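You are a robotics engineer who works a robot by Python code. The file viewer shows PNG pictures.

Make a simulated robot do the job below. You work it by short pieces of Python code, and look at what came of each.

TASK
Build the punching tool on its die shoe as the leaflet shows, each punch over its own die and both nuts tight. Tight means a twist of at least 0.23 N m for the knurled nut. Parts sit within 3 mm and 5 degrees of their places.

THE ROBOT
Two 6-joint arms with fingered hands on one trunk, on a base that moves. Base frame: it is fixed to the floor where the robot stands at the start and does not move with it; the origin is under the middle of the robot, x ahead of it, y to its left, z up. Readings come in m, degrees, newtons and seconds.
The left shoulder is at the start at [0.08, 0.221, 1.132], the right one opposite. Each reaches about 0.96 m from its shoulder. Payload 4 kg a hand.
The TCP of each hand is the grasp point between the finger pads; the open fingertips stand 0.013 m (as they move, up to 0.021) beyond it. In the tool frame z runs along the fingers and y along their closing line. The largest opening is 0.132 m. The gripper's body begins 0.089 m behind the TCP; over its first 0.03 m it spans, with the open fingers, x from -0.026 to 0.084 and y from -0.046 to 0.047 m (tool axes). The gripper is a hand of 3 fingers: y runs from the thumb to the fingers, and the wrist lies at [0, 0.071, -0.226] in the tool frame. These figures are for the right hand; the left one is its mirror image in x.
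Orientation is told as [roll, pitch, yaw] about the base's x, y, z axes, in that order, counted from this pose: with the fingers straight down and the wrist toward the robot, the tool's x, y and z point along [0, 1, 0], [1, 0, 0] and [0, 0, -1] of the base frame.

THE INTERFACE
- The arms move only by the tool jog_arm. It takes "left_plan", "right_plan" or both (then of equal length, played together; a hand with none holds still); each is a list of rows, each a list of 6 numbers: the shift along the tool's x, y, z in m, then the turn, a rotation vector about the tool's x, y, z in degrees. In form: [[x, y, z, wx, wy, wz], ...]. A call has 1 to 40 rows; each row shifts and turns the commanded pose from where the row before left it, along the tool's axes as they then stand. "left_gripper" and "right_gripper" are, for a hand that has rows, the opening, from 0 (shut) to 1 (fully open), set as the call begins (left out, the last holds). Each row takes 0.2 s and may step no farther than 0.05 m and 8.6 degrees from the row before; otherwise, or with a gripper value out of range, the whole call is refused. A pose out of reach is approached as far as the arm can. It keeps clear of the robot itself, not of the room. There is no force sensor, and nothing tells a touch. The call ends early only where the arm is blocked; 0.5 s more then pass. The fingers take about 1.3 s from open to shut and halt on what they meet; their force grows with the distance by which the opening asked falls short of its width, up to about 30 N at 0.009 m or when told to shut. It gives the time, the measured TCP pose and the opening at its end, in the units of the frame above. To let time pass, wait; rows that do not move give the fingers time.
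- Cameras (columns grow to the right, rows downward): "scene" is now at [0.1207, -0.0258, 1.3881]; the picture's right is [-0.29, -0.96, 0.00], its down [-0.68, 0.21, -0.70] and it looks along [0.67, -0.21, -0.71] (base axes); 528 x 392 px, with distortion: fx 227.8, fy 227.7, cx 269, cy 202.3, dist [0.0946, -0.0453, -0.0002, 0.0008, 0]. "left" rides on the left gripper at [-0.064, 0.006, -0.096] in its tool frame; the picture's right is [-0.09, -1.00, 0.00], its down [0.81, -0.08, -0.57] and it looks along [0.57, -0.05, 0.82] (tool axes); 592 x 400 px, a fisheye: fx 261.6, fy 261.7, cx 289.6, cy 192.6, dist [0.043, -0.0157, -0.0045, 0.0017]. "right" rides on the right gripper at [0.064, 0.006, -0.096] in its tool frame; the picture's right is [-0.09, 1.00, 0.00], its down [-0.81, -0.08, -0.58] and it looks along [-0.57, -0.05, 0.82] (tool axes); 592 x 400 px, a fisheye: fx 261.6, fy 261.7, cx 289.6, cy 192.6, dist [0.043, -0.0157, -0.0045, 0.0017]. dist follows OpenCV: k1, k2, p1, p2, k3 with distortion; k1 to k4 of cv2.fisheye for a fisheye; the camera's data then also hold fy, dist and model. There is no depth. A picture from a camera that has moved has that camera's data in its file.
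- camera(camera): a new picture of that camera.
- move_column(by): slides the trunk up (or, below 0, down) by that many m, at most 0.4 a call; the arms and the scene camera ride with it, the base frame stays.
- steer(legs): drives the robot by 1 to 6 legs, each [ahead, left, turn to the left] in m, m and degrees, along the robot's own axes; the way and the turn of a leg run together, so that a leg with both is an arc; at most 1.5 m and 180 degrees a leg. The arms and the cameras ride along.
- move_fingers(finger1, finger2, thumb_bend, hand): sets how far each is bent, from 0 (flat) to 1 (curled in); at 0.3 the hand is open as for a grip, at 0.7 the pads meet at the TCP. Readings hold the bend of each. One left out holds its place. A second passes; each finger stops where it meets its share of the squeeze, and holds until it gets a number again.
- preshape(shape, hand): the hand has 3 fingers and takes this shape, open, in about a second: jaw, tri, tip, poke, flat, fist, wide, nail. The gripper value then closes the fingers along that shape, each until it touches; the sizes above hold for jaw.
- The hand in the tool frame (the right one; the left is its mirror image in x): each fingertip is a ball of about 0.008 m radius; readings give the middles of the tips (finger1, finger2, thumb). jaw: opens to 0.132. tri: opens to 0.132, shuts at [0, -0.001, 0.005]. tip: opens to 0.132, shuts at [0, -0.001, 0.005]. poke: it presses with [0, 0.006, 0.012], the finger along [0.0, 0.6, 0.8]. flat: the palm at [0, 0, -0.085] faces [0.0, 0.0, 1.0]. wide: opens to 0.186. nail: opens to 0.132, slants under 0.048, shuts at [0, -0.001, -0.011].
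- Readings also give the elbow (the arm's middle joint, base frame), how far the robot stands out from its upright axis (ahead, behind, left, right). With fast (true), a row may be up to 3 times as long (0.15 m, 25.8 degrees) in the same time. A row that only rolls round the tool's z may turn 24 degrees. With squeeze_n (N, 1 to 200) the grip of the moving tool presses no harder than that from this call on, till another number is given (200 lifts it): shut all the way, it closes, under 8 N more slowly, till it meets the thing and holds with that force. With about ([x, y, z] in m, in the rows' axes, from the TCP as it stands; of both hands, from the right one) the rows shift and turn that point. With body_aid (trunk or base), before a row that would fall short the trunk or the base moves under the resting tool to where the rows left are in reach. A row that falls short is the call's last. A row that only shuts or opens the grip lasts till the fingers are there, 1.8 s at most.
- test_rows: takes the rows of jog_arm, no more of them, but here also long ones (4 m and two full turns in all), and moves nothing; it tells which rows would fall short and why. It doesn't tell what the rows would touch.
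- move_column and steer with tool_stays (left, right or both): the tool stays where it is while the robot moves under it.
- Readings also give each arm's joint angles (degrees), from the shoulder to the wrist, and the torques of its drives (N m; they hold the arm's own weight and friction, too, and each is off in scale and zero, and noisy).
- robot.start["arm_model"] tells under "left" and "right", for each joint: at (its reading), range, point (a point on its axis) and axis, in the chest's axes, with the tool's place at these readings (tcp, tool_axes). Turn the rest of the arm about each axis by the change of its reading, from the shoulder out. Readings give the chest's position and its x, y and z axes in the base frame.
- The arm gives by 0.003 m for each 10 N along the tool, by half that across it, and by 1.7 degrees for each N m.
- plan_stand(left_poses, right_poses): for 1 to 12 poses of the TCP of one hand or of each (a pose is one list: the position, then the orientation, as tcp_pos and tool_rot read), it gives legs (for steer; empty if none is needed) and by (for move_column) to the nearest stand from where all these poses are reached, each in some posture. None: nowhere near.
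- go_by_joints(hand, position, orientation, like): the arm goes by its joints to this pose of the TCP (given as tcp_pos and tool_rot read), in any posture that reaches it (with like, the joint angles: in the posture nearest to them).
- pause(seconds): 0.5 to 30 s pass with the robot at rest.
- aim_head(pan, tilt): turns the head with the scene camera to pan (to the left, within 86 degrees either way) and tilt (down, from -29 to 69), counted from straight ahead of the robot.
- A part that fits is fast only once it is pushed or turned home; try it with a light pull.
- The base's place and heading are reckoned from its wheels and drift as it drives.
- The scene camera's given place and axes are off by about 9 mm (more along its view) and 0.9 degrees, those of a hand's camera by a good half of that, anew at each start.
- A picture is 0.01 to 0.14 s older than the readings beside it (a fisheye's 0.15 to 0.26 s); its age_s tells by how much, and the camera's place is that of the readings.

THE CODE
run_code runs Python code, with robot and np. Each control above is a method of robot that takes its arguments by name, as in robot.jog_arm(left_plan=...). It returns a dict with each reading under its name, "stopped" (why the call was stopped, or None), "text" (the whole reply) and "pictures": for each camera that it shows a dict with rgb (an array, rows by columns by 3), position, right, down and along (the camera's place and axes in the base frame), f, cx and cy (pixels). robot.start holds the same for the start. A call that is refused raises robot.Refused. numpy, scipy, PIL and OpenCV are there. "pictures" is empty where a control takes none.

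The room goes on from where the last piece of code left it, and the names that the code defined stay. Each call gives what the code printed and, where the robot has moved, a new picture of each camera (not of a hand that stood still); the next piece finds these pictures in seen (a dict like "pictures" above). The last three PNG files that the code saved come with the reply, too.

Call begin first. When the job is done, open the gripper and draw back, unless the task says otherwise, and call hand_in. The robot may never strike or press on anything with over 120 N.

Request:
begin()

```text
The code runs in /workdir/runs/start0.
time: 0.0
left_tcp_pos: [0.6883, 0.4437, 0.5709]
left_tool_rot: [10.7, -26.7, -2.5]
left_grip_width: 0.132
left_shape: jaw
left_bend: [0.3, 0.3, 0.3]
left_fingertips: [[-0.0118, 0.0739, 0.0048], [0.0126, 0.075, 0.0059], [-0.0001, -0.0752, 0.0047]]
left_joint angles: [17.8, 37.0, 0.0, 50.8, -12.4, -97.6, -15.0]
left_joint torques: [1.02, 18.53, -0.36, 8.46, -0.32, -0.17, 0.28]
left_elbow: [0.3228, 0.2987, 0.8551]
right_tcp_pos: [0.25, -0.231, 1.1894]
right_tool_rot: [0.0, 0.1, 0.0]
right_grip_width: 0.1321
right_shape: jaw
right_bend: [0.3, 0.3, 0.3]
right_fingertips: [[0.0114, 0.0741, 0.0056], [-0.012, 0.0745, 0.0053], [0.0004, -0.0751, 0.0036]]
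right_joint angles: [2.5, 79.5, 0.0, 130.7, 1.7, 109.9, -1.3]
right_joint torques: [-0.62, 19.45, -0.7, -3.08, -0.1, -0.59, 0.13]
right_elbow: [0.4542, -0.2345, 1.0991]
trunk travel left (down, up): [-0.384, 0.456]
robot x, y, heading: [0.0034, -0.0018, -0.1]
stands out: [0.769, 0.29, 0.465, 0.295]
chest position: [0.0036, 0.001, 1.1314]
chest axes: [[1.0, 0.0, -0.0032], [0.0, 1.0, -0.0004], [0.0032, 0.0004, 1.0]]
head pan, tilt: [-17.0, 45.2]
at 0 s; pictures: scene, right, left
```

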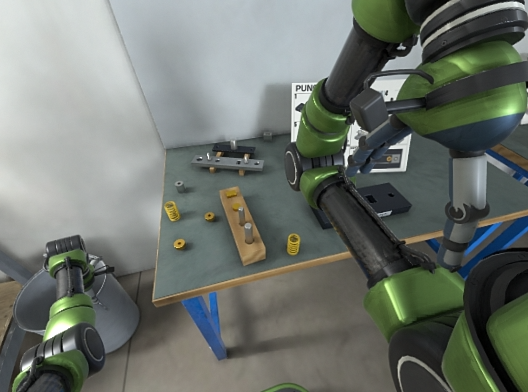

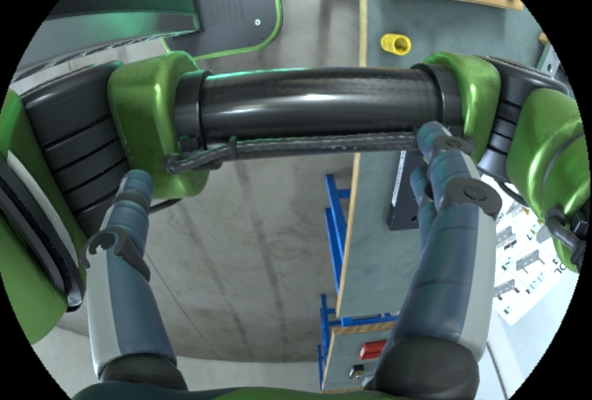

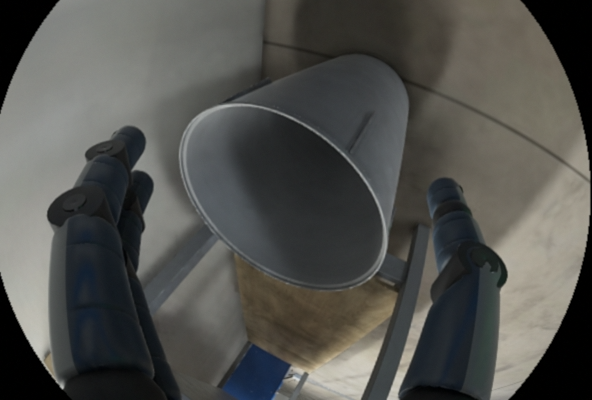

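```python
import pprint, time
s=robot.start
print(s.keys())
pprint.pprint(s['arm_model'])
for k,v in s['pictures'].items():
    print(k,{a:b for a,b in v.items() if a!='rgb'})
from PIL import Image
def save(p,name,crop=None,k=3):
    im=Image.fromarray(p['rgb'] if isinstance(p,dict) else p)
    if crop: im=im.crop(crop)
    im=im.resize((im.width*k,im.height*k),Image.LANCZOS)
    im.save(name)
save(s['pictures']['scene'],'a.png',(140,70,440,310),4)
```

```text
dict_keys(['stopped', 'text', 'time', 'left_tcp_pos', 'left_tool_rot', 'left_grip_width', 'left_shape', 'left_bend', 'left_fingertips', 'left_joint angles', 'left_joint torques', 'left_elbow', 'right_tcp_pos', 'right_tool_rot', 'right_grip_width', 'right_shape', 'right_bend', 'right_fingertips', 'right_joint angles', 'right_joint torques', 'right_elbow', 'trunk travel left (down, up)', 'robot x, y, heading', 'stands out', 'chest position', 'chest axes', 'head pan, tilt', 'pictures', 'arm_model'])
{'left': {'at': [17.78, 36.97, 0.0, 50.82, -12.41, -97.59, -15.01],
          'axis': [[-0.0032, -0.0004, 1.0],
                   [0.3053, -0.9522, 0.0006],
                   [0.0, 0.0, 0.0],
                   [0.3053, -0.9522, 0.0006],
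                   [-0.9517, -0.3051, 0.0352],
                   [0.291, -0.9324, -0.2142],
                   [0.2231, -0.1516, 0.9629]],
          'point': [[0.076, 0.2203, 0.1041],
                    [0.0763, 0.2203, 0.0005],
                    [0.1411, 0.241, -0.0892],
                    [0.3209, 0.2986, -0.2755],
                    [0.4237, 0.3315, -0.3172],
                    [0.6451, 0.4025, -0.3254],
                    [0.6295, 0.4131, -0.3928]],
          'range': [[-107.0, 107.0],
                    [-66.0, 124.0],
                    [0.0, 0.0],
                    [2.0, 147.0],
                    [-164.0, 164.0],
                    [-115.0, 115.0],
                    [-172.0, 172.0]],
          'slides': [False, False, False, False, False, False, False],
          'tcp': [0.6849, 0.4424, -0.555],
          'tool_axes': [[-0.0402, 0.9856, 0.1645],
                        [0.8895, -0.0397, 0.4552],
                        [0.4551, 0.1646, -0.8751]]},
 'right': {'at': [2.49, 79.53, 0.0, 130.69, 1.7, 109.93, -1.33],
           'axis': [[0.0032, 0.0004, -1.0],
                    [-0.0435, -0.9991, -0.0006],
                    [0.0, 0.0, 0.0],
                    [-0.0435, -0.9991, -0.0006],
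                    [-0.5056, 0.0215, 0.8625],
                    [-0.018, -0.9997, 0.0144],
                    [-0.6386, 0.0004, -0.7696]],
           'point': [[0.076, -0.2214, 0.1039],
                     [0.0763, -0.2213, 0.0003],
                     [0.1869, -0.2261, -0.0198],
                     [0.4517, -0.2377, -0.0293],
                     [0.4291, -0.2367, 0.0843],
                     [0.3115, -0.2317, 0.2849],
                     [0.2668, -0.2317, 0.231]],
           'range': [[-107.0, 107.0],
                     [-66.0, 124.0],
                     [0.0, 0.0],
                     [2.0, 147.0],
                     [-164.0, 164.0],
                     [-115.0, 115.0],
                     [-172.0, 172.0]],
           'slides': [False, False, False, False, False, False, False],
           'tcp': [0.242, -0.2316, 0.0589],
           'tool_axes': [[0.0001, 1.0, 0.0004],
                         [1.0, -0.0001, 0.0055],
                         [0.0055, 0.0004, -1.0]]}}
scene {'position': array([ 0.1207, -0.0258,  1.3881]), 'right': array([-0.2931, -0.9561,  0.0014]), 'down': array([-0.6806,  0.2076, -0.7027]), 'along': array([ 0.6715, -0.2069, -0.7115]), 'f': 227.8, 'cx': 269.0, 'cy': 202.3, 'fy': 227.7, 'dist': array([ 0.0946, -0.0453, -0.0002,  0.0008,  0.    ]), 'model': 'radial', 'age_s': 0.04}
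right {'position': array([ 0.2565, -0.1677,  1.2858]), 'right': array([ 9.957e-01, -9.280e-02, -8.000e-04]), 'down': array([-0.0753, -0.8137,  0.5764]), 'along': array([-0.0542, -0.5738, -0.8171]), 'f': 261.6, 'cx': 289.6, 'cy': 192.6, 'fy': 261.7, 'dist': array([ 0.043 , -0.0157, -0.0045,  0.0017]), 'model': 'fisheye', 'age_s': 0.174}
left {'position': array([0.6536, 0.3616, 0.6491]), 'right': array([-0.8853, -0.0515, -0.4623]), 'down': array([-0.3575,  0.7114,  0.6052]), 'along': array([ 0.2977,  0.701 , -0.6481]), 'f': 261.6, 'cx': 289.6, 'cy': 192.6, 'fy': 261.7, 'dist': array([ 0.043 , -0.0157, -0.0045,  0.0017]), 'model': 'fisheye', 'age_s': 0.201}
at 0 s; pictures: a.png
```

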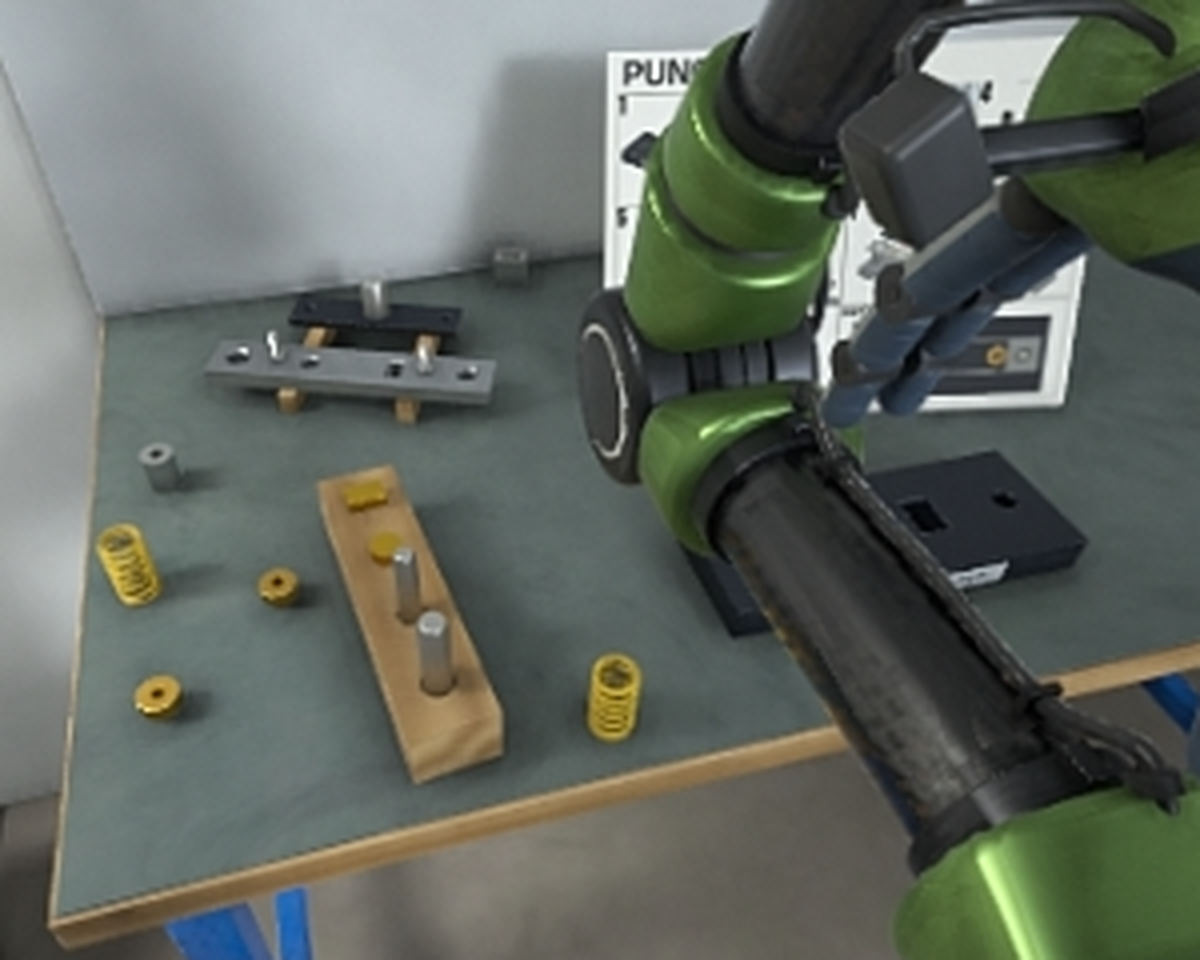

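```python
import cv2
from scipy.spatial.transform import Rotation as Rot
np.set_printoptions(precision=4,suppress=True,linewidth=150)
R0=np.array([[0,1,0],[1,0,0],[0,0,-1.]])
def rpy2R(r): return Rot.from_euler('xyz',r,degrees=True).as_matrix()@R0
def R2rpy(R): return Rot.from_matrix(R@R0.T).as_euler('xyz',degrees=True)
def Kof(p): return np.array([[p['f'],0,p['cx']],[0,p['fy'],p['cy']],[0,0,1.]])
def camR(p):
    M=np.array([p['right'],p['down'],p['along']]).T
    u,_,vt=np.linalg.svd(M); return u@vt
def ray(p,uv):
    a=np.array(uv,float).reshape(-1,1,2)
    if p['model']=='fisheye': n=cv2.fisheye.undistortPoints(a,Kof(p),np.array(p['dist'],float))
    else: n=cv2.undistortPoints(a,Kof(p),np.array(p['dist'],float))
    n=n.reshape(-1,2); d=np.c_[n,np.ones(len(n))]@camR(p).T
    d/=np.linalg.norm(d,axis=1)[:,None]
    return d[0] if np.ndim(uv)==1 else d
def proj(p,X):
    Xc=(np.array(X,float).reshape(-1,3)-p['position'])@camR(p)
    if p['model']=='fisheye':
        r=np.hypot(Xc[:,0],Xc[:,1])+1e-12; th=np.arctan2(r,Xc[:,2]); k=p['dist']
        td=th*(1+k[0]*th**2+k[1]*th**4+k[2]*th**6+k[3]*th**8)
        uv=np.c_[p['f']*td*Xc[:,0]/r+p['cx'],p['fy']*td*Xc[:,1]/r+p['cy']]
    else:
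        uv=cv2.projectPoints(Xc,np.zeros(3),np.zeros(3),Kof(p),np.array(p['dist'],float))[0].reshape(-1,2)
    return uv[0] if np.ndim(X)==1 else uv
def onz(p,uv,z):
    d=ray(p,uv); o=np.array(p['position'])
    if d.ndim==1: return o+d*(z-o[2])/d[2]
    return o+d*((z-o[2])/d[:,2])[:,None]
def tri(obs):
    A=np.zeros((3,3));b=np.zeros(3)
    for p,uv in obs:
        d=ray(p,uv);M=np.eye(3)-np.outer(d,d);A+=M;b+=M@p['position']
    X=np.linalg.solve(A,b)
    return X,[float(np.round(np.linalg.norm(proj(p,X)-uv),1)) for p,uv in obs]
P=s['pictures']
print(tri([(P['scene'],(294,238)),(P['right'],(390,43))]))
print(tri([(P['scene'],(324,228)),(P['right'],(388,229))]))
for uv in [(155,301),(165,150),(350,250),(480,222),(389,183),(411,206),(324,228),(237,266)]:
    print(uv,onz(P['scene'],uv,0.75))
```

```text
(array([ 0.385 , -0.178 ,  0.9643]), [6.0, 10.4])
(array([ 0.1932, -0.0741,  1.3433]), [97.4, 1325.1])
(155, 301) [0.4547 0.1927 0.75  ]
(165, 150) [1.2217 0.1751 0.75  ]
(350, 250) [ 0.44   -0.3977  0.75  ]
(480, 222) [ 0.4166 -0.8847  0.75  ]
(389, 183) [ 0.6849 -0.726   0.75  ]
(411, 206) [ 0.548  -0.7173  0.75  ]
(324, 228) [ 0.5447 -0.3593  0.75  ]
(237, 266) [ 0.4892 -0.0371  0.75  ]
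at 0 s; pictures: none, as the robot has not moved
```

```python
ims=[]
for pan,tilt in [(-65,40),(45,45),(0,69),(-17,30)]:
    r=robot.aim_head(pan=pan,tilt=tilt)
    ims.append(r['pictures']['scene']['rgb'] if 'scene' in r['pictures'] else robot.camera(camera='scene')['pictures']['scene']['rgb'])
print(r['text'])
Image.fromarray(np.vstack([np.hstack(ims[:2]),np.hstack(ims[2:])])).save('a.png')
```

```text
time: 6.8
left_tcp_pos: [0.6879, 0.4433, 0.5707]
left_tool_rot: [10.6, -26.6, -2.5]
left_grip_width: 0.132
left_shape: jaw
left_bend: [0.3, 0.3, 0.3]
left_fingertips: [[-0.0118, 0.0739, 0.0048], [0.0126, 0.075, 0.0059], [-0.0001, -0.0752, 0.0047]]
left_joint angles: [17.8, 36.9, 0.0, 50.9, -12.4, -97.7, -15.0]
left_joint torques: [0.7, 18.54, -0.77, 8.38, -0.32, -0.22, 0.26]
left_elbow: [0.3241, 0.2983, 0.8552]
right_tcp_pos: [0.2501, -0.2311, 1.1891]
right_tool_rot: [-0.1, 0.1, 0.0]
right_grip_width: 0.1321
right_shape: jaw
right_bend: [0.3, 0.3, 0.3]
right_fingertips: [[0.0114, 0.0741, 0.0056], [-0.012, 0.0745, 0.0053], [0.0004, -0.0751, 0.0036]]
right_joint angles: [2.5, 79.5, 0.0, 130.7, 1.7, 109.9, -1.3]
right_joint torques: [-0.73, 19.43, -0.84, -3.09, -0.11, -0.59, 0.12]
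right_elbow: [0.4572, -0.2367, 1.0988]
trunk travel left (down, up): [-0.384, 0.456]
robot x, y, heading: [0.0034, -0.0018, -0.1]
stands out: [0.769, 0.29, 0.465, 0.295]
chest position: [0.0036, 0.001, 1.1314]
chest axes: [[1.0, 0.0, -0.0032], [0.0, 1.0, -0.0004], [0.0032, 0.0004, 1.0]]
head pan, tilt: [-16.9, 30.1]
at 7 s; pictures: scene, a.png
```

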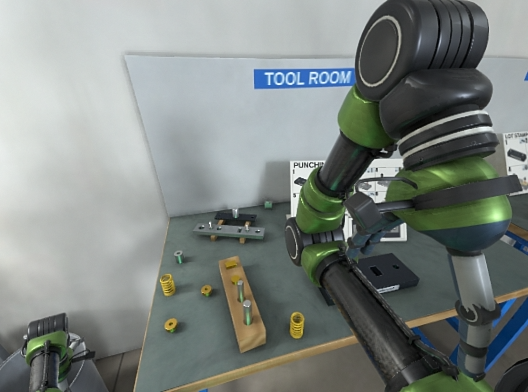

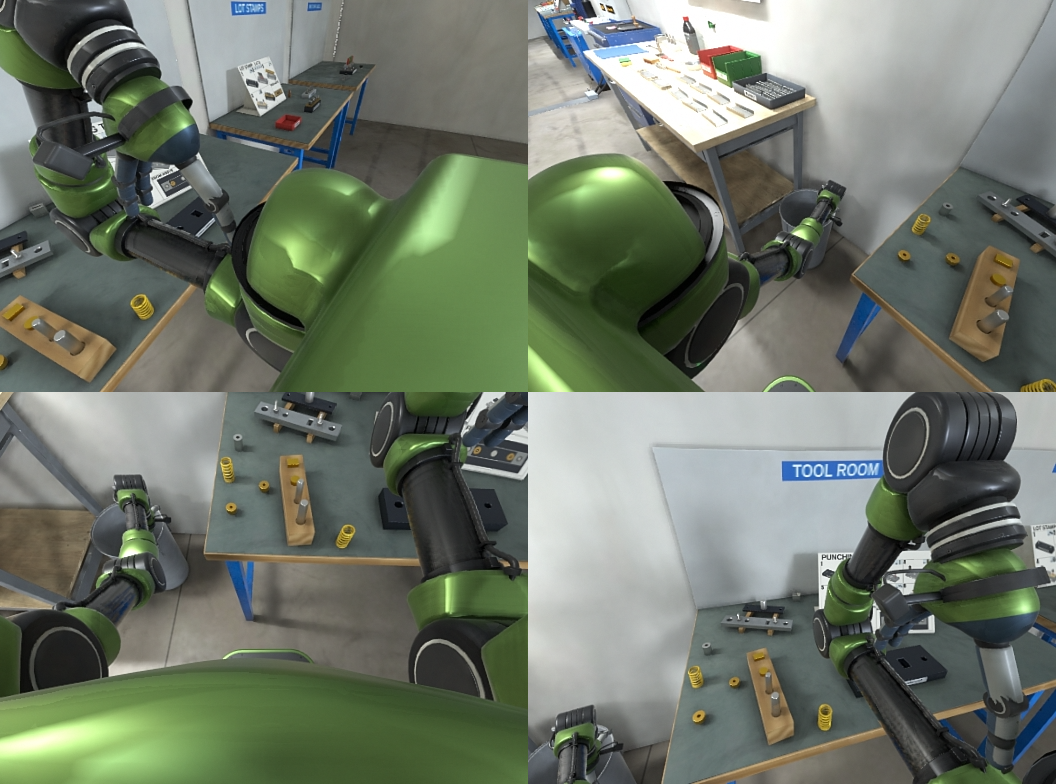

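```python
last={'r':r}
def upd(r):
    if 'right_tcp_pos' in r: last['r']=r
    return r
def pose(h='right',r=None):
    r=r or last['r']
    return np.array(r[h+'_tcp_pos']),rpy2R(r[h+'_tool_rot'])
def rows_to(p0,Ra,p1,Rb,step=0.04,ang=7.0,n=None):
    rv=Rot.from_matrix(Ra.T@Rb).as_rotvec()
    if n is None: n=max(1,int(np.ceil(np.linalg.norm(np.array(p1)-p0)/step)),int(np.ceil(np.degrees(np.linalg.norm(rv))/ang)))
    rows=[];R=Ra.copy();d=(np.array(p1)-p0)/n;dR=Rot.from_rotvec(rv/n).as_matrix()
    for i in range(n):
        rows.append([float(x) for x in np.r_[R.T@d,np.degrees(rv/n)]]);R=R@dR
    return rows
def show(r=None,h='right'):
    r=r or last['r']
    print('t',r['time'],h,r[h+'_tcp_pos'],r[h+'_tool_rot'],'w',r[h+'_grip_width'],'q',r[h+'_joint angles'],'stop',r['stopped'],'chest z',r['chest position'][2])
p0,Ra=pose()
t=robot.test_rows(right_plan=rows_to(p0,Ra,[0.33,-0.55,1.19],R0))
print(t['text'])
```

```text
right hand would fall short: row 2, 3, 4, 5, 6, 7, 8, 9 (row 2: joint 5 at its end (1 is at the shoulder); short by 0.013 m and 0.0 degrees; no clear posture reaches the last pose from here; it does with the base 0.212 m ahead and -0.212 to the left and the trunk moved by -0.15; with body_aid the robot looks for a place from which the rows are in reach)
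right fingertips at the last pose, as now bent (base frame): [[0.403, -0.538, 1.185], [0.403, -0.562, 1.185], [0.254, -0.55, 1.186]]
at 7 s; pictures: scene
```

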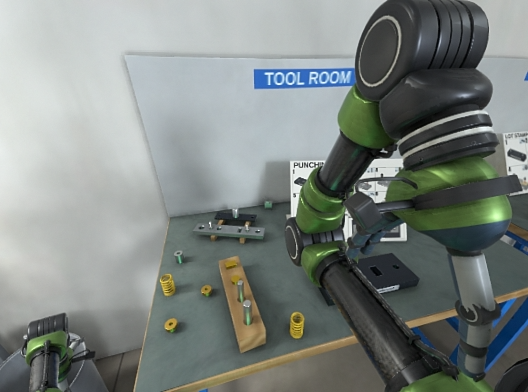

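```python
from scipy.optimize import least_squares
AM=s['arm_model']
def fk(h,q,full=False):
    m=AM[h];R=np.eye(3);t=np.zeros(3);pts=[]
    for i in range(7):
        a=np.array(m['axis'][i]);pt=np.array(m['point'][i])
        pts.append(R@pt+t)
        if np.linalg.norm(a)<.5: continue
        Ri=Rot.from_rotvec(a/np.linalg.norm(a)*np.radians(q[i]-m['at'][i])).as_matrix()
        t=t+R@(pt-Ri@pt);R=R@Ri
    T=R@np.array(m['tcp'])+t;RT=R@np.array(m['tool_axes']).T
    return (T,RT,np.array(pts)) if full else (T,RT)
IDX=[0,1,3,4,5,6]
def chest(r=None):
    r=r or last['r']; return np.array(r['chest position']),np.array(r['chest axes']).T
def ik(h,p,R,q0,cp=None,cR=None):
    if cp is None: cp,cR=chest()
    if cR is None: cR=np.eye(3)
    pl=cR.T@(np.array(p)-cp);Rl=cR.T@R
    rg=np.array(AM[h]['range'])[IDX]
    def f(x):
        q=np.zeros(7);q[IDX]=x;T,RT=fk(h,q)
        return np.r_[(T-pl),0.2*Rot.from_matrix(RT@Rl.T).as_rotvec()]
    x0=np.clip(np.array(q0,float)[IDX],rg[:,0]+.1,rg[:,1]-.1)
    o=least_squares(f,x0,bounds=(rg[:,0],rg[:,1]),x_scale=50,max_nfev=60)
    q=np.zeros(7);q[IDX]=o.x
    return q,np.linalg.norm(o.fun)
for h in ('left','right'):
    print(h,fk(h,AM[h]['at'],True)[2])
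    for q in ([0,0,0,2,0,0,0],[0,0,0,90,0,0,0],[0,0,0,90,0,-50,0],[0,0,0,90,0,50,0]):
        T,RT,pts=fk(h,q,True);print(q,T,R2rpy(RT),RT[:,2],pts[3],pts[5])
for cz in (1.2,1.3,1.4,1.5):
  for x in (0.35,0.45,0.55,0.65,0.75):
    out=[]
    for q0 in ([0,30,0,70,0,-70,0],[0,60,0,90,0,90,0],[0,30,0,70,160,70,160]):
        q,e=ik('right',[x,-0.22,0.95],R0,q0,np.array([0,0,cz]))
        if e<1e-3: out.append((q.round(0).tolist(),round(fk('right',q,True)[2][3][2]+cz,2)))
    print(cz,x,out)
```

```text
left [[ 0.076   0.2203  0.1041]
 [ 0.0763  0.2203  0.0005]
 [ 0.1411  0.241  -0.0892]
 [ 0.3209  0.2986 -0.2755]
 [ 0.4237  0.3315 -0.3172]
 [ 0.6451  0.4025 -0.3254]
 [ 0.6295  0.4131 -0.3928]]
[0, 0, 0, 2, 0, 0, 0] [ 0.1899  0.2207 -0.9323] [  0.032  -42.1882  -0.0216] [ 0.6715  0.0003 -0.741 ] [ 0.1155  0.2205 -0.3745] [ 0.0907  0.2206 -0.7177]
[0, 0, 0, 90, 0, 0, 0] [ 0.6756  0.2204 -0.3196] [ 179.9687  -49.8118 -179.9777] [ 0.764  -0.0003  0.6453] [ 0.1155  0.2205 -0.3745] [ 0.4576  0.2205 -0.4112]
[0, 0, 0, 90, 0, -50, 0] [ 0.6679  0.2205 -0.5193] [  0.1331 -80.1882  -0.1304] [ 0.9854  0.0001 -0.1704] [ 0.1155  0.2205 -0.3745] [ 0.4576  0.2205 -0.4112]
[0, 0, 0, 90, 0, 50, 0] [ 0.5276  0.2204 -0.1854] [179.9797   0.1882 179.9949] [-0.0033 -0.0004  1.    ] [ 0.1155  0.2205 -0.3745] [ 0.4576  0.2205 -0.4112]
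right [[ 0.076  -0.2214  0.1039]
 [ 0.0763 -0.2213  0.0003]
 [ 0.1869 -0.2261 -0.0198]
 [ 0.4517 -0.2377 -0.0293]
 [ 0.4291 -0.2367  0.0843]
 [ 0.3115 -0.2317  0.2849]
 [ 0.2668 -0.2317  0.231 ]]
[0, 0, 0, 2, 0, 0, 0] [ 0.1896 -0.2209 -0.9325] [  0.0346 -42.1835  -0.0208] [ 0.6715  0.0004 -0.741 ] [ 0.1155 -0.2212 -0.3746] [ 0.0906 -0.221  -0.7178]
[0, 0, 0, 90, 0, 0, 0] [ 0.6756 -0.2212 -0.3199] [ 179.9676  -49.8165 -179.9788] [ 0.764  -0.0003  0.6452] [ 0.1155 -0.2212 -0.3746] [ 0.4576 -0.2211 -0.4115]
[0, 0, 0, 90, 0, -50, 0] [ 0.6679 -0.2211 -0.5196] [  0.1141 -80.1835  -0.1144] [ 0.9854  0.     -0.1705] [ 0.1155 -0.2212 -0.3746] [ 0.4576 -0.2211 -0.4115]
[0, 0, 0, 90, 0, 50, 0] [ 0.5276 -0.2212 -0.1856] [179.9769   0.1835 179.9964] [-0.0032 -0.0004  1.    ] [ 0.1155 -0.2212 -0.3746] [ 0.4576 -0.2211 -0.4115]
1.2 0.35 []
1.2 0.45 []
1.2 0.55 []
1.2 0.65 []
1.2 0.75 []
1.3 0.35 []
1.3 0.45 []
1.3 0.55 []
1.3 0.65 []
1.3 0.75 []
1.4 0.35 []
1.4 0.45 []
1.4 0.55 []
1.4 0.65 []
1.4 0.75 []
1.5 0.35 []
1.5 0.45 []
1.5 0.55 []
1.5 0.65 [([-0.0, 57.0, 0.0, 12.0, 0.0, -110.0, 0.0], np.float64(1.33))]
1.5 0.75 []
at 7 s; pictures: none, as the robot has not moved
```

```python
rng=np.random.default_rng(0)
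SEEDS=[[0,30,0,60,a,b,c] for a in (-120,0,120) for b in (-70,70) for c in (-120,0,120)]
def ikall(h,p,R,cp=None,cR=None):
    out=[]
    for q0 in SEEDS:
        q,e=ik(h,p,R,q0,cp,cR)
        if e<1e-3 and not any(np.abs(q-o).max()<3 for o in out): out.append(q)
    return out
t0=time.time()
for cz,x in ((1.35,0.5),(1.5,0.5)):
    for yaw in range(-180,180,30):
        sol=ikall('right',[x,-0.22,0.95],rpy2R([0,0,yaw]),np.array([0,0,cz]))
        print(cz,x,yaw,[(q[IDX].round(0).astype(int).tolist(),float(round(fk('right',q,True)[2][3][2]+cz,2))) for q in sol])
print(time.time()-t0)
```

```text
1.35 0.5 -180 []
1.35 0.5 -150 [([5, 6, 124, -158, 96, -26], 0.98), ([5, 6, 124, 22, -96, 154], 0.98)]
1.35 0.5 -120 [([9, 10, 119, -141, 108, -49], 0.99), ([9, 10, 119, 39, -108, 131], 0.99)]
1.35 0.5 -90 []
1.35 0.5 -60 []
1.35 0.5 -30 []
1.35 0.5 0 []
1.35 0.5 30 []
1.35 0.5 60 []
1.35 0.5 90 []
1.35 0.5 120 [([-9, 10, 119, -39, -108, -131], 0.99), ([-9, 10, 119, 141, 108, 49], 0.99)]
1.35 0.5 150 [([-6, 6, 124, -22, -96, -153], 0.98), ([-6, 6, 124, 158, 96, 26], 0.98)]
1.5 0.5 -180 []
1.5 0.5 -150 [([5, -2, 107, -157, 72, -36], 1.12), ([5, -2, 107, 23, -72, 144], 1.12)]
1.5 0.5 -120 [([9, 2, 102, -143, 88, -65], 1.13), ([9, 2, 102, 37, -88, 115], 1.13)]
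1.5 0.5 -90 [([9, 8, 96, -139, 106, -88], 1.13), ([9, 7, 96, 41, -106, 92], 1.13)]
1.5 0.5 -60 []
1.5 0.5 -30 []
1.5 0.5 0 []
1.5 0.5 30 []
1.5 0.5 60 []
1.5 0.5 90 [([-10, 8, 96, -41, -106, -91], 1.13), ([-10, 8, 96, 139, 106, 89], 1.13)]
1.5 0.5 120 [([-9, 2, 102, -37, -88, -115], 1.13), ([-9, 2, 102, 143, 88, 65], 1.13)]
1.5 0.5 150 [([-6, -2, 107, -23, -72, -144], 1.12), ([-6, -2, 107, 157, 72, 36], 1.12)]
28.82420539855957
at 7 s; pictures: none, as the robot has not moved
```

```python
def rod(a,th):
    K=np.array([[0,-a[2],a[1]],[a[2],0,-a[0]],[-a[1],a[0],0]]);return np.eye(3)+np.sin(th)*K+(1-np.cos(th))*K@K
_M={}
for h in AM:
    m=AM[h];_M[h]=([np.array(m['axis'][i])/np.linalg.norm(m['axis'][i]) for i in IDX],[np.array(m['point'][i]) for i in IDX],np.array(m['at'])[IDX],np.array(m['tcp']),camR({'right':m['tool_axes'][0],'down':m['tool_axes'][1],'along':m['tool_axes'][2]}),np.array(m['range'])[IDX])
def fk6(h,x):
    ax,pt,at,tcp,RT,rg=_M[h];R=np.eye(3);t=np.zeros(3);A=[];Pn=[]
    for i in range(6):
        A.append(R@ax[i]);Pn.append(R@pt[i]+t)
        Ri=rod(ax[i],np.radians(x[i]-at[i]));t=t+R@(pt[i]-Ri@pt[i]);R=R@Ri
    return R@tcp+t,R@RT,np.array(A),np.array(Pn)
def ik(h,p,R,q0,cp=None,cR=None,it=40):
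    if cp is None: cp,cR=chest()
    if cR is None: cR=np.eye(3)
    pl=cR.T@(np.array(p)-cp);Rl=cR.T@R;rg=_M[h][5]
    x=np.array(q0,float)[IDX]
    for k in range(it):
        T,RT,A,Pn=fk6(h,x)
        e=np.r_[pl-T,0.25*cv2.Rodrigues(Rl@RT.T)[0].ravel()]
        if np.linalg.norm(e)<1e-5: break
        J=np.r_[np.cross(A,T-Pn).T,0.25*A.T]
        d=np.degrees(np.linalg.solve(J.T@J+1e-4*np.eye(6),J.T@e));mx=np.abs(d).max()
        if mx>30:d*=30/mx
        x=np.clip(x+d,rg[:,0],rg[:,1])
    q=np.zeros(7);q[IDX]=x
    return q,np.linalg.norm(e)
def margin(h,q):
    rg=_M[h][5];x=np.array(q)[IDX];return float(min((x-rg[:,0]).min(),(rg[:,1]-x).min()))
r=upd(robot.move_column(by=0.37));show()
r=upd(robot.aim_head(pan=-20,tilt=55))
t0=time.time()
for yaw in (-150,-120,-90,90,120,150):
    print(yaw,[(q[IDX].round(0).tolist()) for q in ikall('right',[0.45,-0.5,1.15],rpy2R([0,0,yaw]))])
print(time.time()-t0)
```

```text
t 11.9 right [0.2508, -0.23, 1.5582] [0.0, 0.1, 0.0] w 0.1321 q [2.4, 79.5, 0.0, 130.8, 1.7, 109.8, -1.3] stop None chest z 1.5019
-150 [[46.0, 21.0, 114.0, -137.0, 115.0, -50.0], [46.0, 21.0, 114.0, 43.0, -115.0, 130.0]]
-120 []
-90 []
90 [[29.0, 19.0, 117.0, -36.0, -109.0, -140.0], [30.0, 19.0, 117.0, 144.0, 109.0, 40.0]]
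120 [[33.0, 15.0, 122.0, -17.0, -100.0, -162.0], [33.0, 15.0, 122.0, 163.0, 100.0, 18.0]]
150 []
1.493626594543457
at 13 s; pictures: scene, right, left
```

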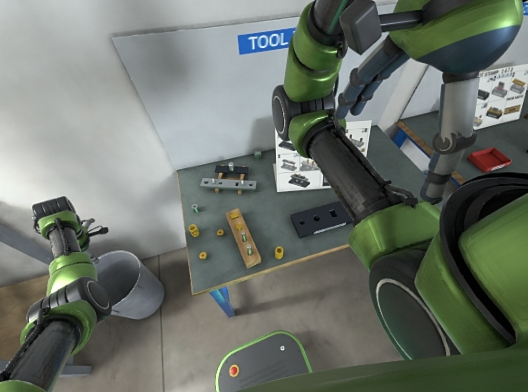

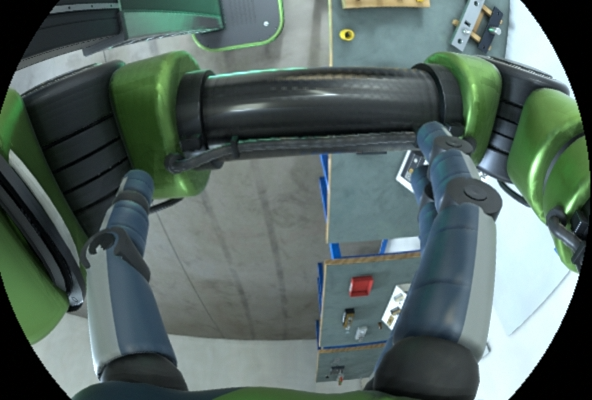

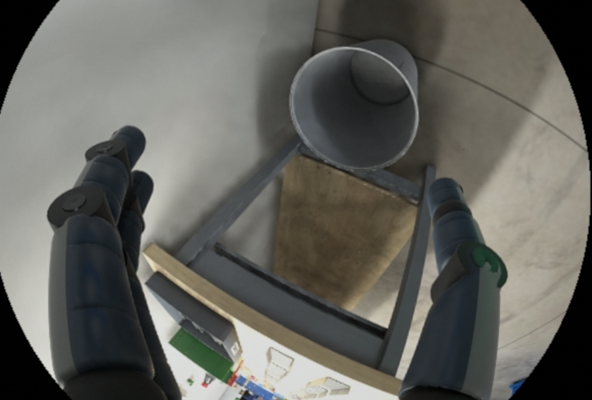

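```python
A=P['scene'];B=seen['scene']
for a,b in [((155,301),(192,293)),((165,150),(178,170)),((180,244),(203,255)),((209,216),(220,232)),((294,238),(279,249)),((268,134),(258,154)),((405,171),None),((324,228),(300,238))]:
    if b: print(a,tri([(A,a),(B,b)]))
save(B,'a.png',(160,110,400,300),5)
```

```text
(155, 301) (array([0.4225, 0.1724, 0.8109]), [0.3, 0.2])
(165, 150) (array([1.0449, 0.138 , 0.8532]), [1.2, 1.0])
(180, 244) (array([0.5334, 0.0986, 0.8646]), [0.2, 0.1])
(209, 216) (array([0.6085, 0.0126, 0.8683]), [0.0, 0.0])
(294, 238) (array([ 0.4355, -0.1895,  0.9039]), [0.4, 0.2])
(268, 134) (array([ 0.9733, -0.2826,  0.8988]), [0.2, 0.1])
(324, 228) (array([ 0.4642, -0.2958,  0.8713]), [0.0, 0.0])
at 13 s; pictures: a.png
```

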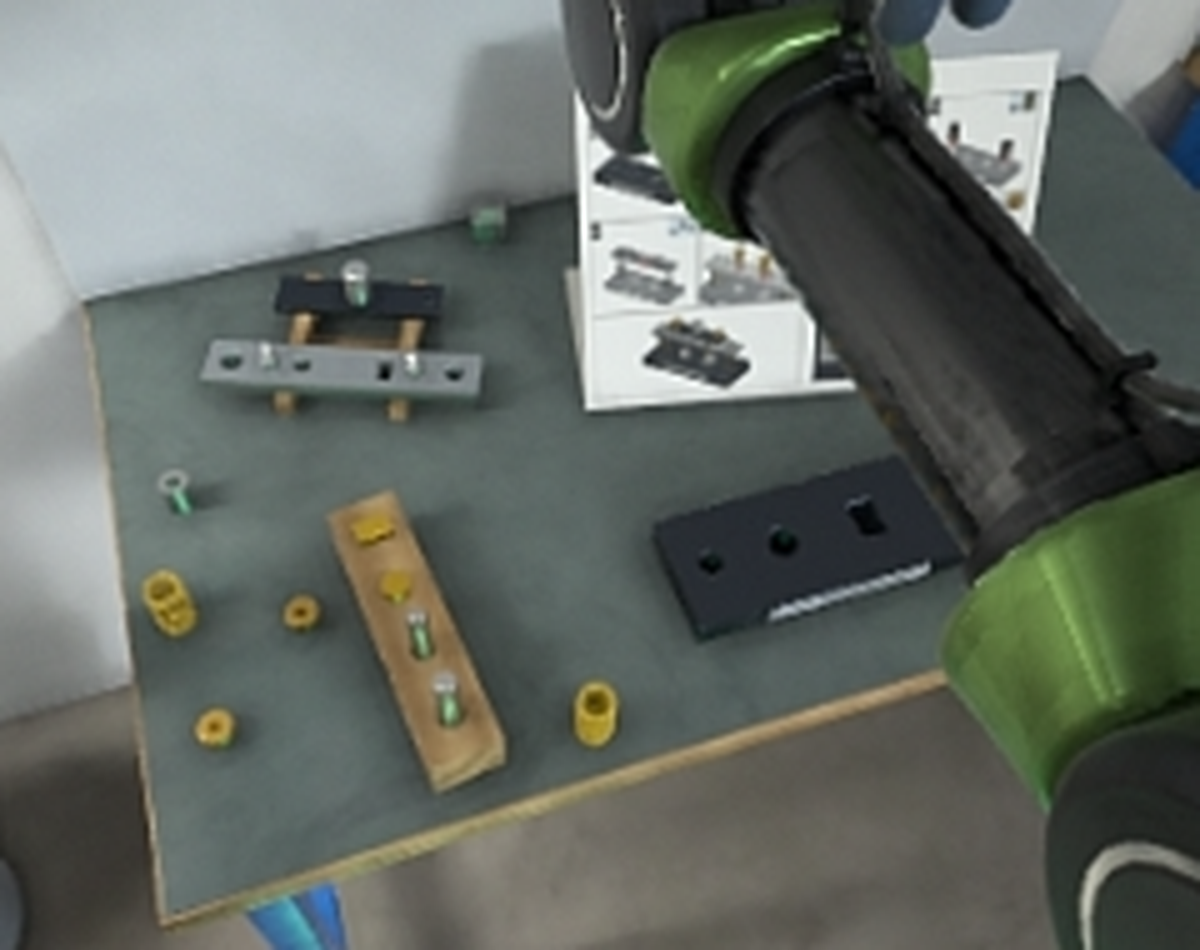

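```python
Rg=rpy2R([0,0,100]);Rg=Rot.from_euler('y',-20,degrees=True).as_matrix()@Rg
sol=ikall('right',[0.52,-0.42,1.17],Rg)
print([q.round(0) for q in sol],R2rpy(Rg))
q=[q for q in sol if q[5]<0][0]
try:
    r=upd(robot.go_by_joints(hand='right',position=[0.52,-0.42,1.17],orientation=list(R2rpy(Rg)),like=list(q)));show()
except robot.Refused as e: print(e)
```

```text
[array([  20.,   13.,    0.,  126.,  -28.,  -98., -128.]), array([ 20.,  13.,   0., 126., 152.,  98.,  52.])] [-19.7197   3.4049  99.408 ]
t 22.9 right [0.5188, -0.4194, 1.1696] [-19.5, 3.5, 99.3] w 0.1321 q [20.4, 12.7, 0.0, 126.7, -28.2, -98.6, -127.7] stop None chest z 1.5019
at 23 s; pictures: scene, right
```

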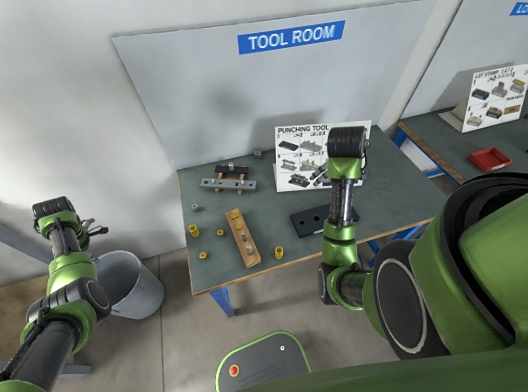

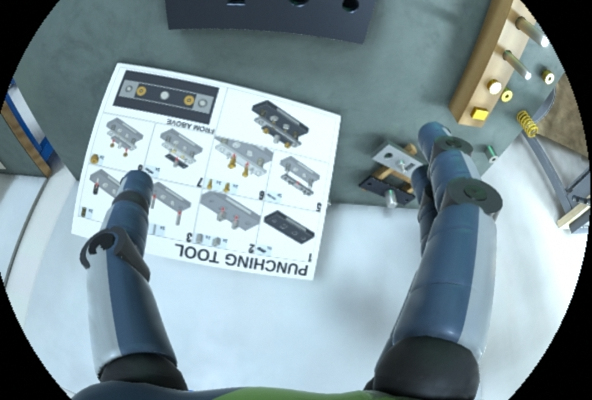

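```python
S=seen['scene'];H=seen['right']
LC=[]
for a,b in [((275,126),(313,279)),((371,121),(71,235)),((277,191),(341,115))]:
    X,e=tri([(S,a),(H,b)]);print(X,e);LC.append(X)
def rect(p,O,U,V,w,h,res=0.0005,interp=cv2.INTER_CUBIC):
    us=np.arange(0,w,res);vs=np.arange(0,h,res);uu,vv=np.meshgrid(us,vs)
    X=np.array(O)+uu.reshape(-1,1)*np.array(U)+vv.reshape(-1,1)*np.array(V)
    uv=proj(p,X).astype(np.float32).reshape(len(vs),len(us),2)
    return cv2.remap(p['rgb'],uv[...,0],uv[...,1],interp)
U=LC[1]-LC[0];W=np.linalg.norm(U);U/=W;V=LC[2]-LC[0];V-=U*(U@V);Hh=np.linalg.norm(V);V/=Hh
print(U,V,W,Hh,np.cross(U,V))
Image.fromarray(rect(H,LC[0],U,V,W,Hh,0.0003)).save('a.png')
```

```text
[ 0.9132 -0.3497  1.0953] [0.2, 0.4]
[ 0.7614 -0.7457  1.1183] [3.0, 6.9]
[ 0.7558 -0.3101  0.817 ] [1.9, 4.7]
[-0.3575 -0.9323  0.0542] [-0.4839  0.1353 -0.8646] 0.42470384483634 0.3221933736195307 [ 0.7987 -0.3354 -0.4995]
at 23 s; pictures: a.png
```

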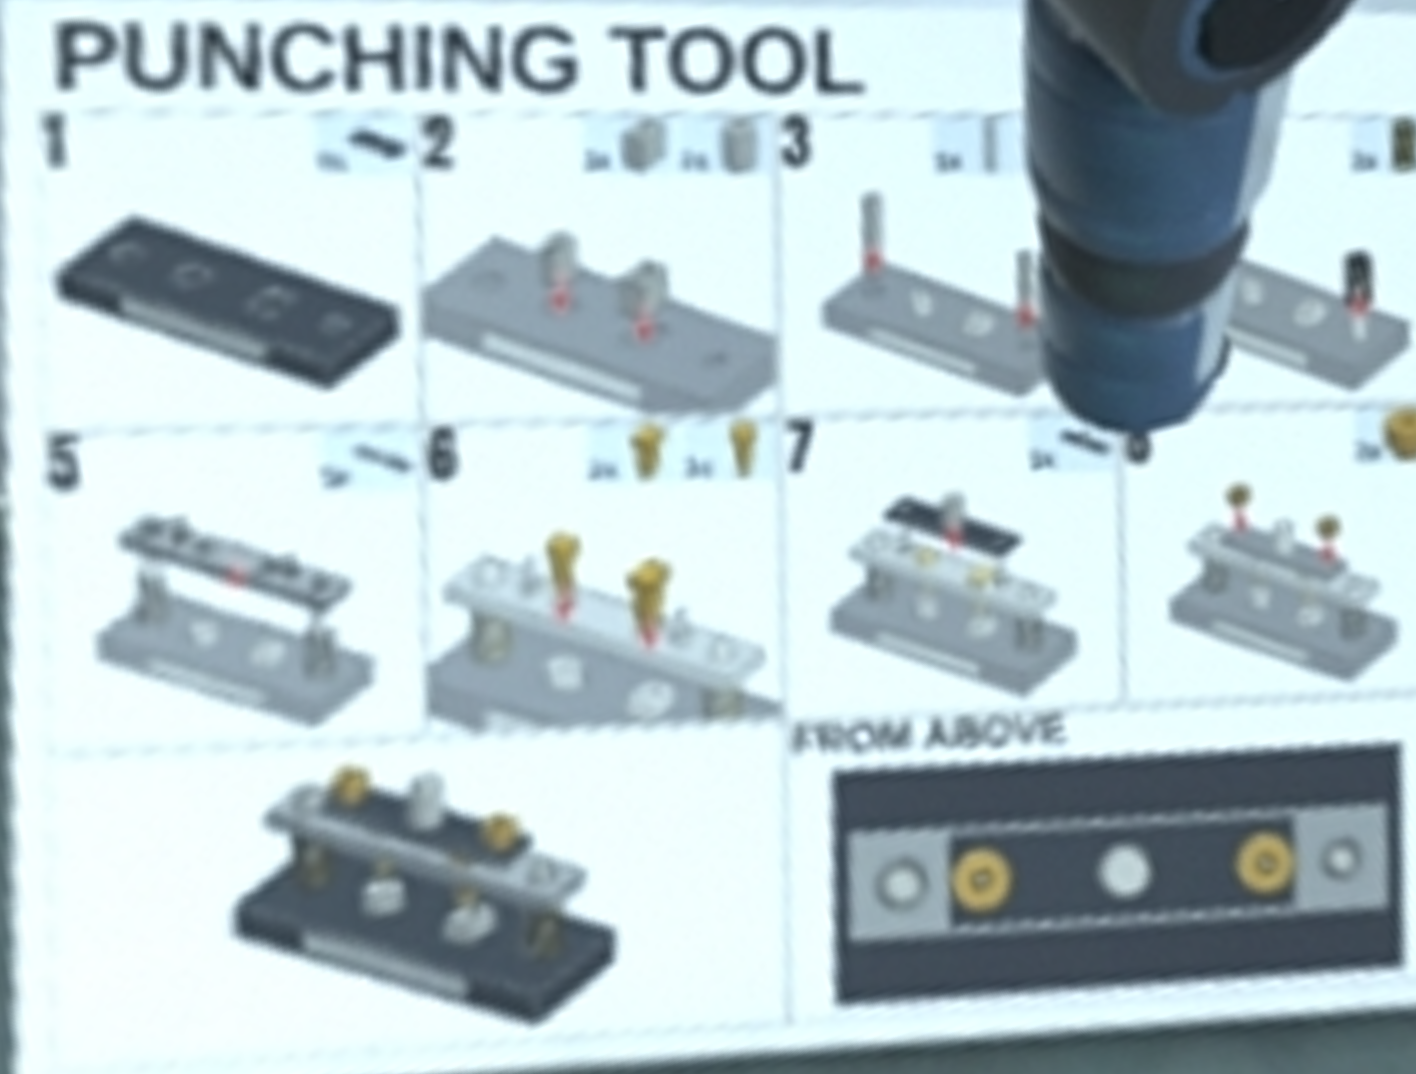

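```python
CAM={'right':(np.array([0.064,0.006,-0.096]),None),'left':(np.array([-0.064,0.006,-0.096]),None)}
p,R=pose();print(R.T@(H['position']-p),R.T@camR(H))
TC=R.T@camR(H);tC=R.T@(H['position']-p)
cmd={'right':(np.array([0.52,-0.42,1.17]),Rg.copy())}
def check(h,p0,Ra,rows):
    q=np.array(last['r'][h+'_joint angles']);p=p0.copy();R=Ra.copy();mm=999;ez=9
    cp,cR=chest()
    for row in rows:
        p=p+R@np.array(row[:3]);R=R@Rot.from_rotvec(np.radians(row[3:])).as_matrix()
        q,e=ik(h,p,R,q)
        if e>1e-3: return None,-1,0
        mm=min(mm,margin(h,q));ez=min(ez,fk6(h,q[IDX])[3][2][2]+cp[2])
    return q,mm,ez
def mv(p=None,R=None,h='right',g=None,step=0.04,ang=7.0,n=None,sq=None,dp=None,quiet=False,hold=0,force=False):
    p0,Ra=cmd[h]
    if dp is not None: p=p0+np.array(dp)
    if p is None: p=p0
    if R is None: R=Ra
    p=np.array(p,float)
    rows=rows_to(p0,Ra,p,R,step,ang,n)+[[0.]*6]*hold
    q,mm,ez=check(h,p0,Ra,rows)
    if q is None and not force: raise Exception('path unreachable')
    for i in range(0,len(rows),40):
        kw={h+'_plan':rows[i:i+40]}
        if g is not None: kw[h+'_gripper']=float(g)
        if sq is not None: kw['squeeze_n']=sq
        r=upd(robot.jog_arm(**kw))
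        if r['stopped']:
            print('STOPPED',r['stopped']);cmd[h]=pose(h);show(r,h);raise Exception('stopped')
    cmd[h]=(p,R.copy())
    pm,Rm=pose(h)
    if not quiet: print('at',pm,np.round(R2rpy(Rm),1),'err mm',np.round((pm-p)*1000,1),'deg',np.round(np.degrees(Rot.from_matrix(Rm@R.T).as_rotvec()),1),'w',r[h+'_grip_width'],'q',np.round(np.array(r[h+'_joint angles'])[IDX]).tolist(),'cz',r['chest position'][2])
    return r
def snap(c='right'):
    r=robot.camera(camera=c);upd(r);return r['pictures'][c]
def campose(C,target,updir):
    z=np.array(target)-C;z/=np.linalg.norm(z);y=np.array(updir)-z*(z@updir);y/=np.linalg.norm(y);x=np.cross(y,z)
    Rc=np.c_[x,y,z];R=Rc@TC.T;return C-R@tC,R
nrm=np.array([-0.82,0.28,0.5]);nrm/=np.linalg.norm(nrm)
ctr=LC[0]+U*0.2+V*0.15
pp,RR=campose(ctr+nrm*0.24+np.array([0,0,0.02]),ctr,np.array([0,0,1.]))
print(pp,R2rpy(RR),(pp-ctr)@nrm,check('right',*cmd['right'],rows_to(*cmd['right'],pp,RR)))
```

```text
[ 0.0637  0.0047 -0.0964] [[-0.0946 -0.8137 -0.5736]
 [ 0.9955 -0.0771 -0.0548]
 [ 0.0004 -0.5762  0.8173]]
[ 0.6619 -0.4778  1.0491] [-20.782    1.9114  76.2275] 0.13487864219388535 (array([ 17.2992,  27.9477,   0.    ,  79.9219, -40.6083, -85.1805, -91.117 ]), 20.046268774040414, np.float64(1.1490236143284311))
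at 23 s; pictures: none, as the robot has not moved
```

```python
mv(pp,RR);H1=snap()
Image.fromarray(H1['rgb'][::-1,::-1]).resize((1480,1000),Image.LANCZOS).save('a.png')
```

```text
at [ 0.6621 -0.4774  1.0485] [-20.5   2.1  76.3] err mm [ 0.2  0.4 -0.6] deg [-0.1  0.3  0.1] w 0.1321 q [17.0, 28.0, 81.0, -41.0, -86.0, -92.0] cz 1.5024
at 25 s; pictures: scene, right, a.png
```

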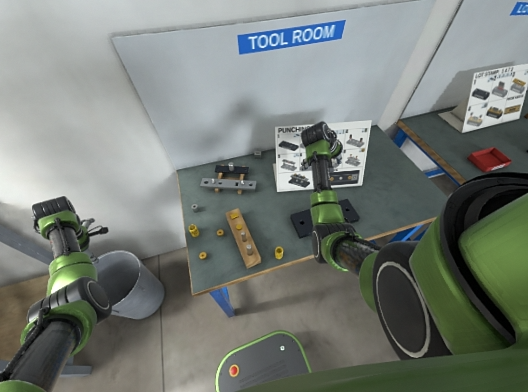

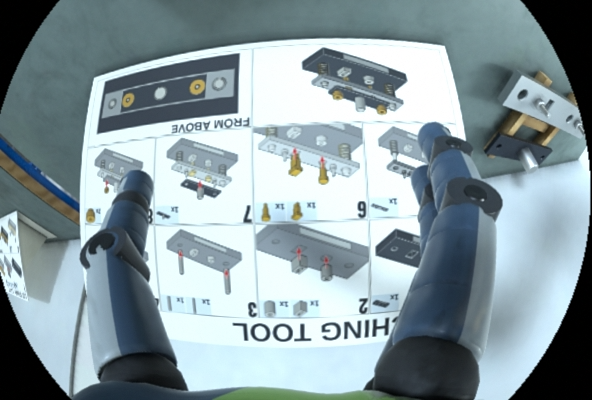

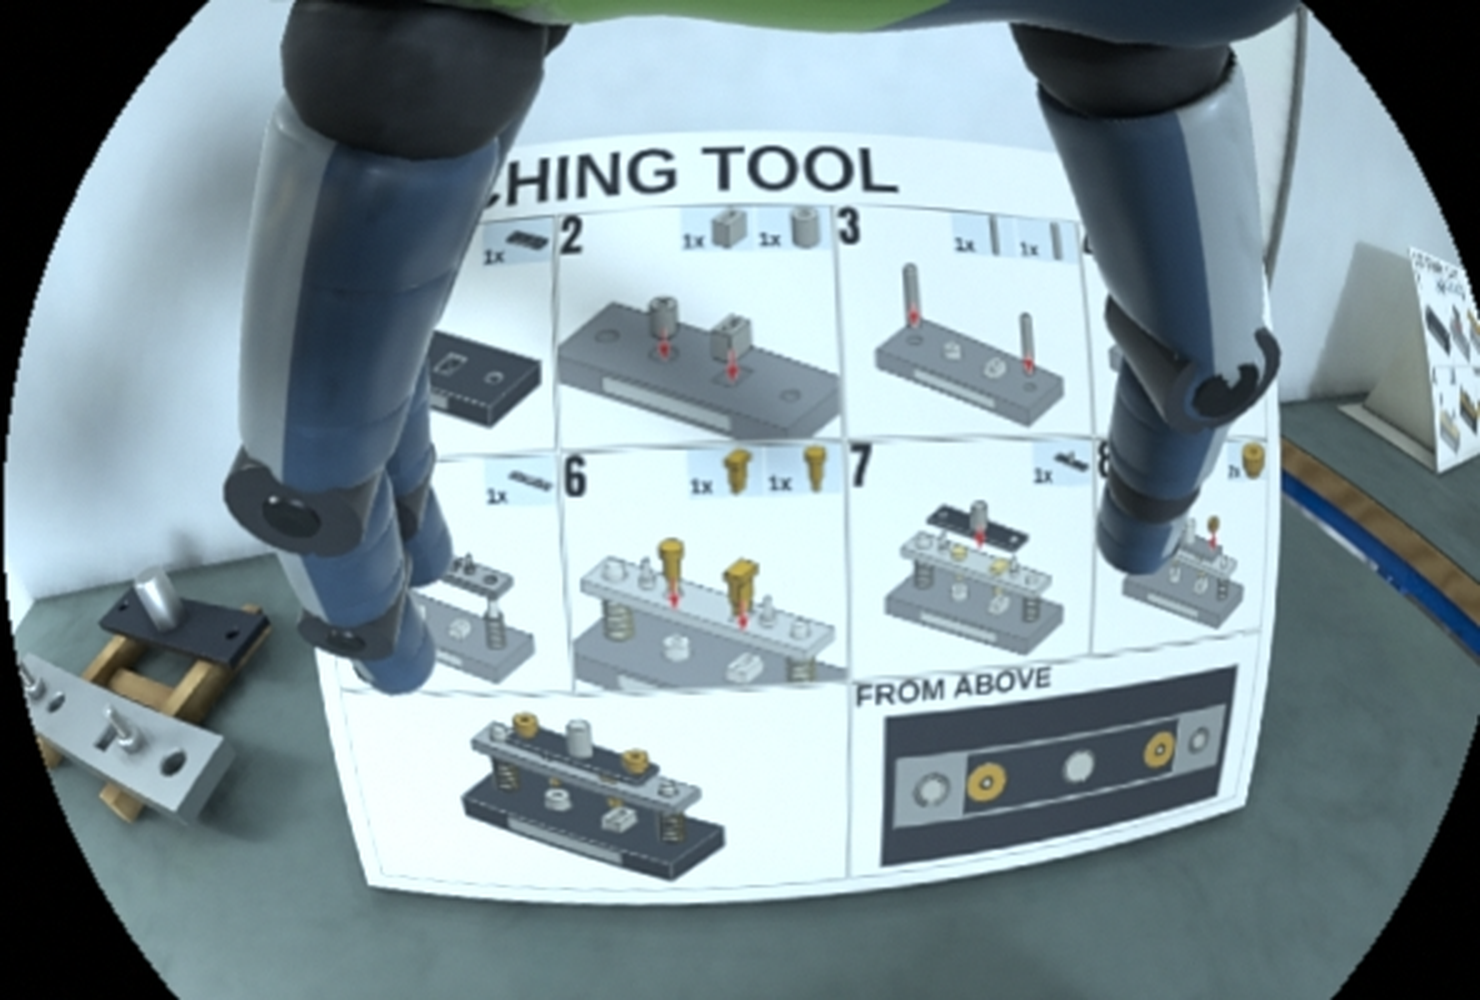

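```python
Uh=np.array([U[0],U[1],0]);Uh/=np.linalg.norm(Uh)
mv(pp+Uh*0.10+nrm*(-0.015),RR);H2=snap()
mv(pp-Uh*0.11+nrm*(-0.015),RR);H3=snap()
def up(p,name,crop=None,k=3):
    im=Image.fromarray(p['rgb'][::-1,::-1])
    if crop: im=im.crop(crop)
    im.resize((int(im.width*k),int(im.height*k)),Image.LANCZOS).save(name)
up(H2,'a.png',(150,40,470,380),4);up(H3,'b.png',(150,40,470,380),4)
```

```text
at [ 0.6389 -0.5757  1.0401] [-20.4   1.9  76.3] err mm [ 0.5 -0.3 -1.5] deg [0.1 0.4 0.1] w 0.1321 q [28.0, 30.0, 76.0, -36.0, -77.0, -98.0] cz 1.501
at [ 0.7132 -0.3787  1.0408] [-20.6   2.1  76.2] err mm [-0.4  0.6 -0.8] deg [-0.1  0.2 -0. ] w 0.1321 q [6.0, 33.0, 72.0, -44.0, -90.0, -81.0] cz 1.5011
at 28 s; pictures: scene, right, a.png, b.png
```

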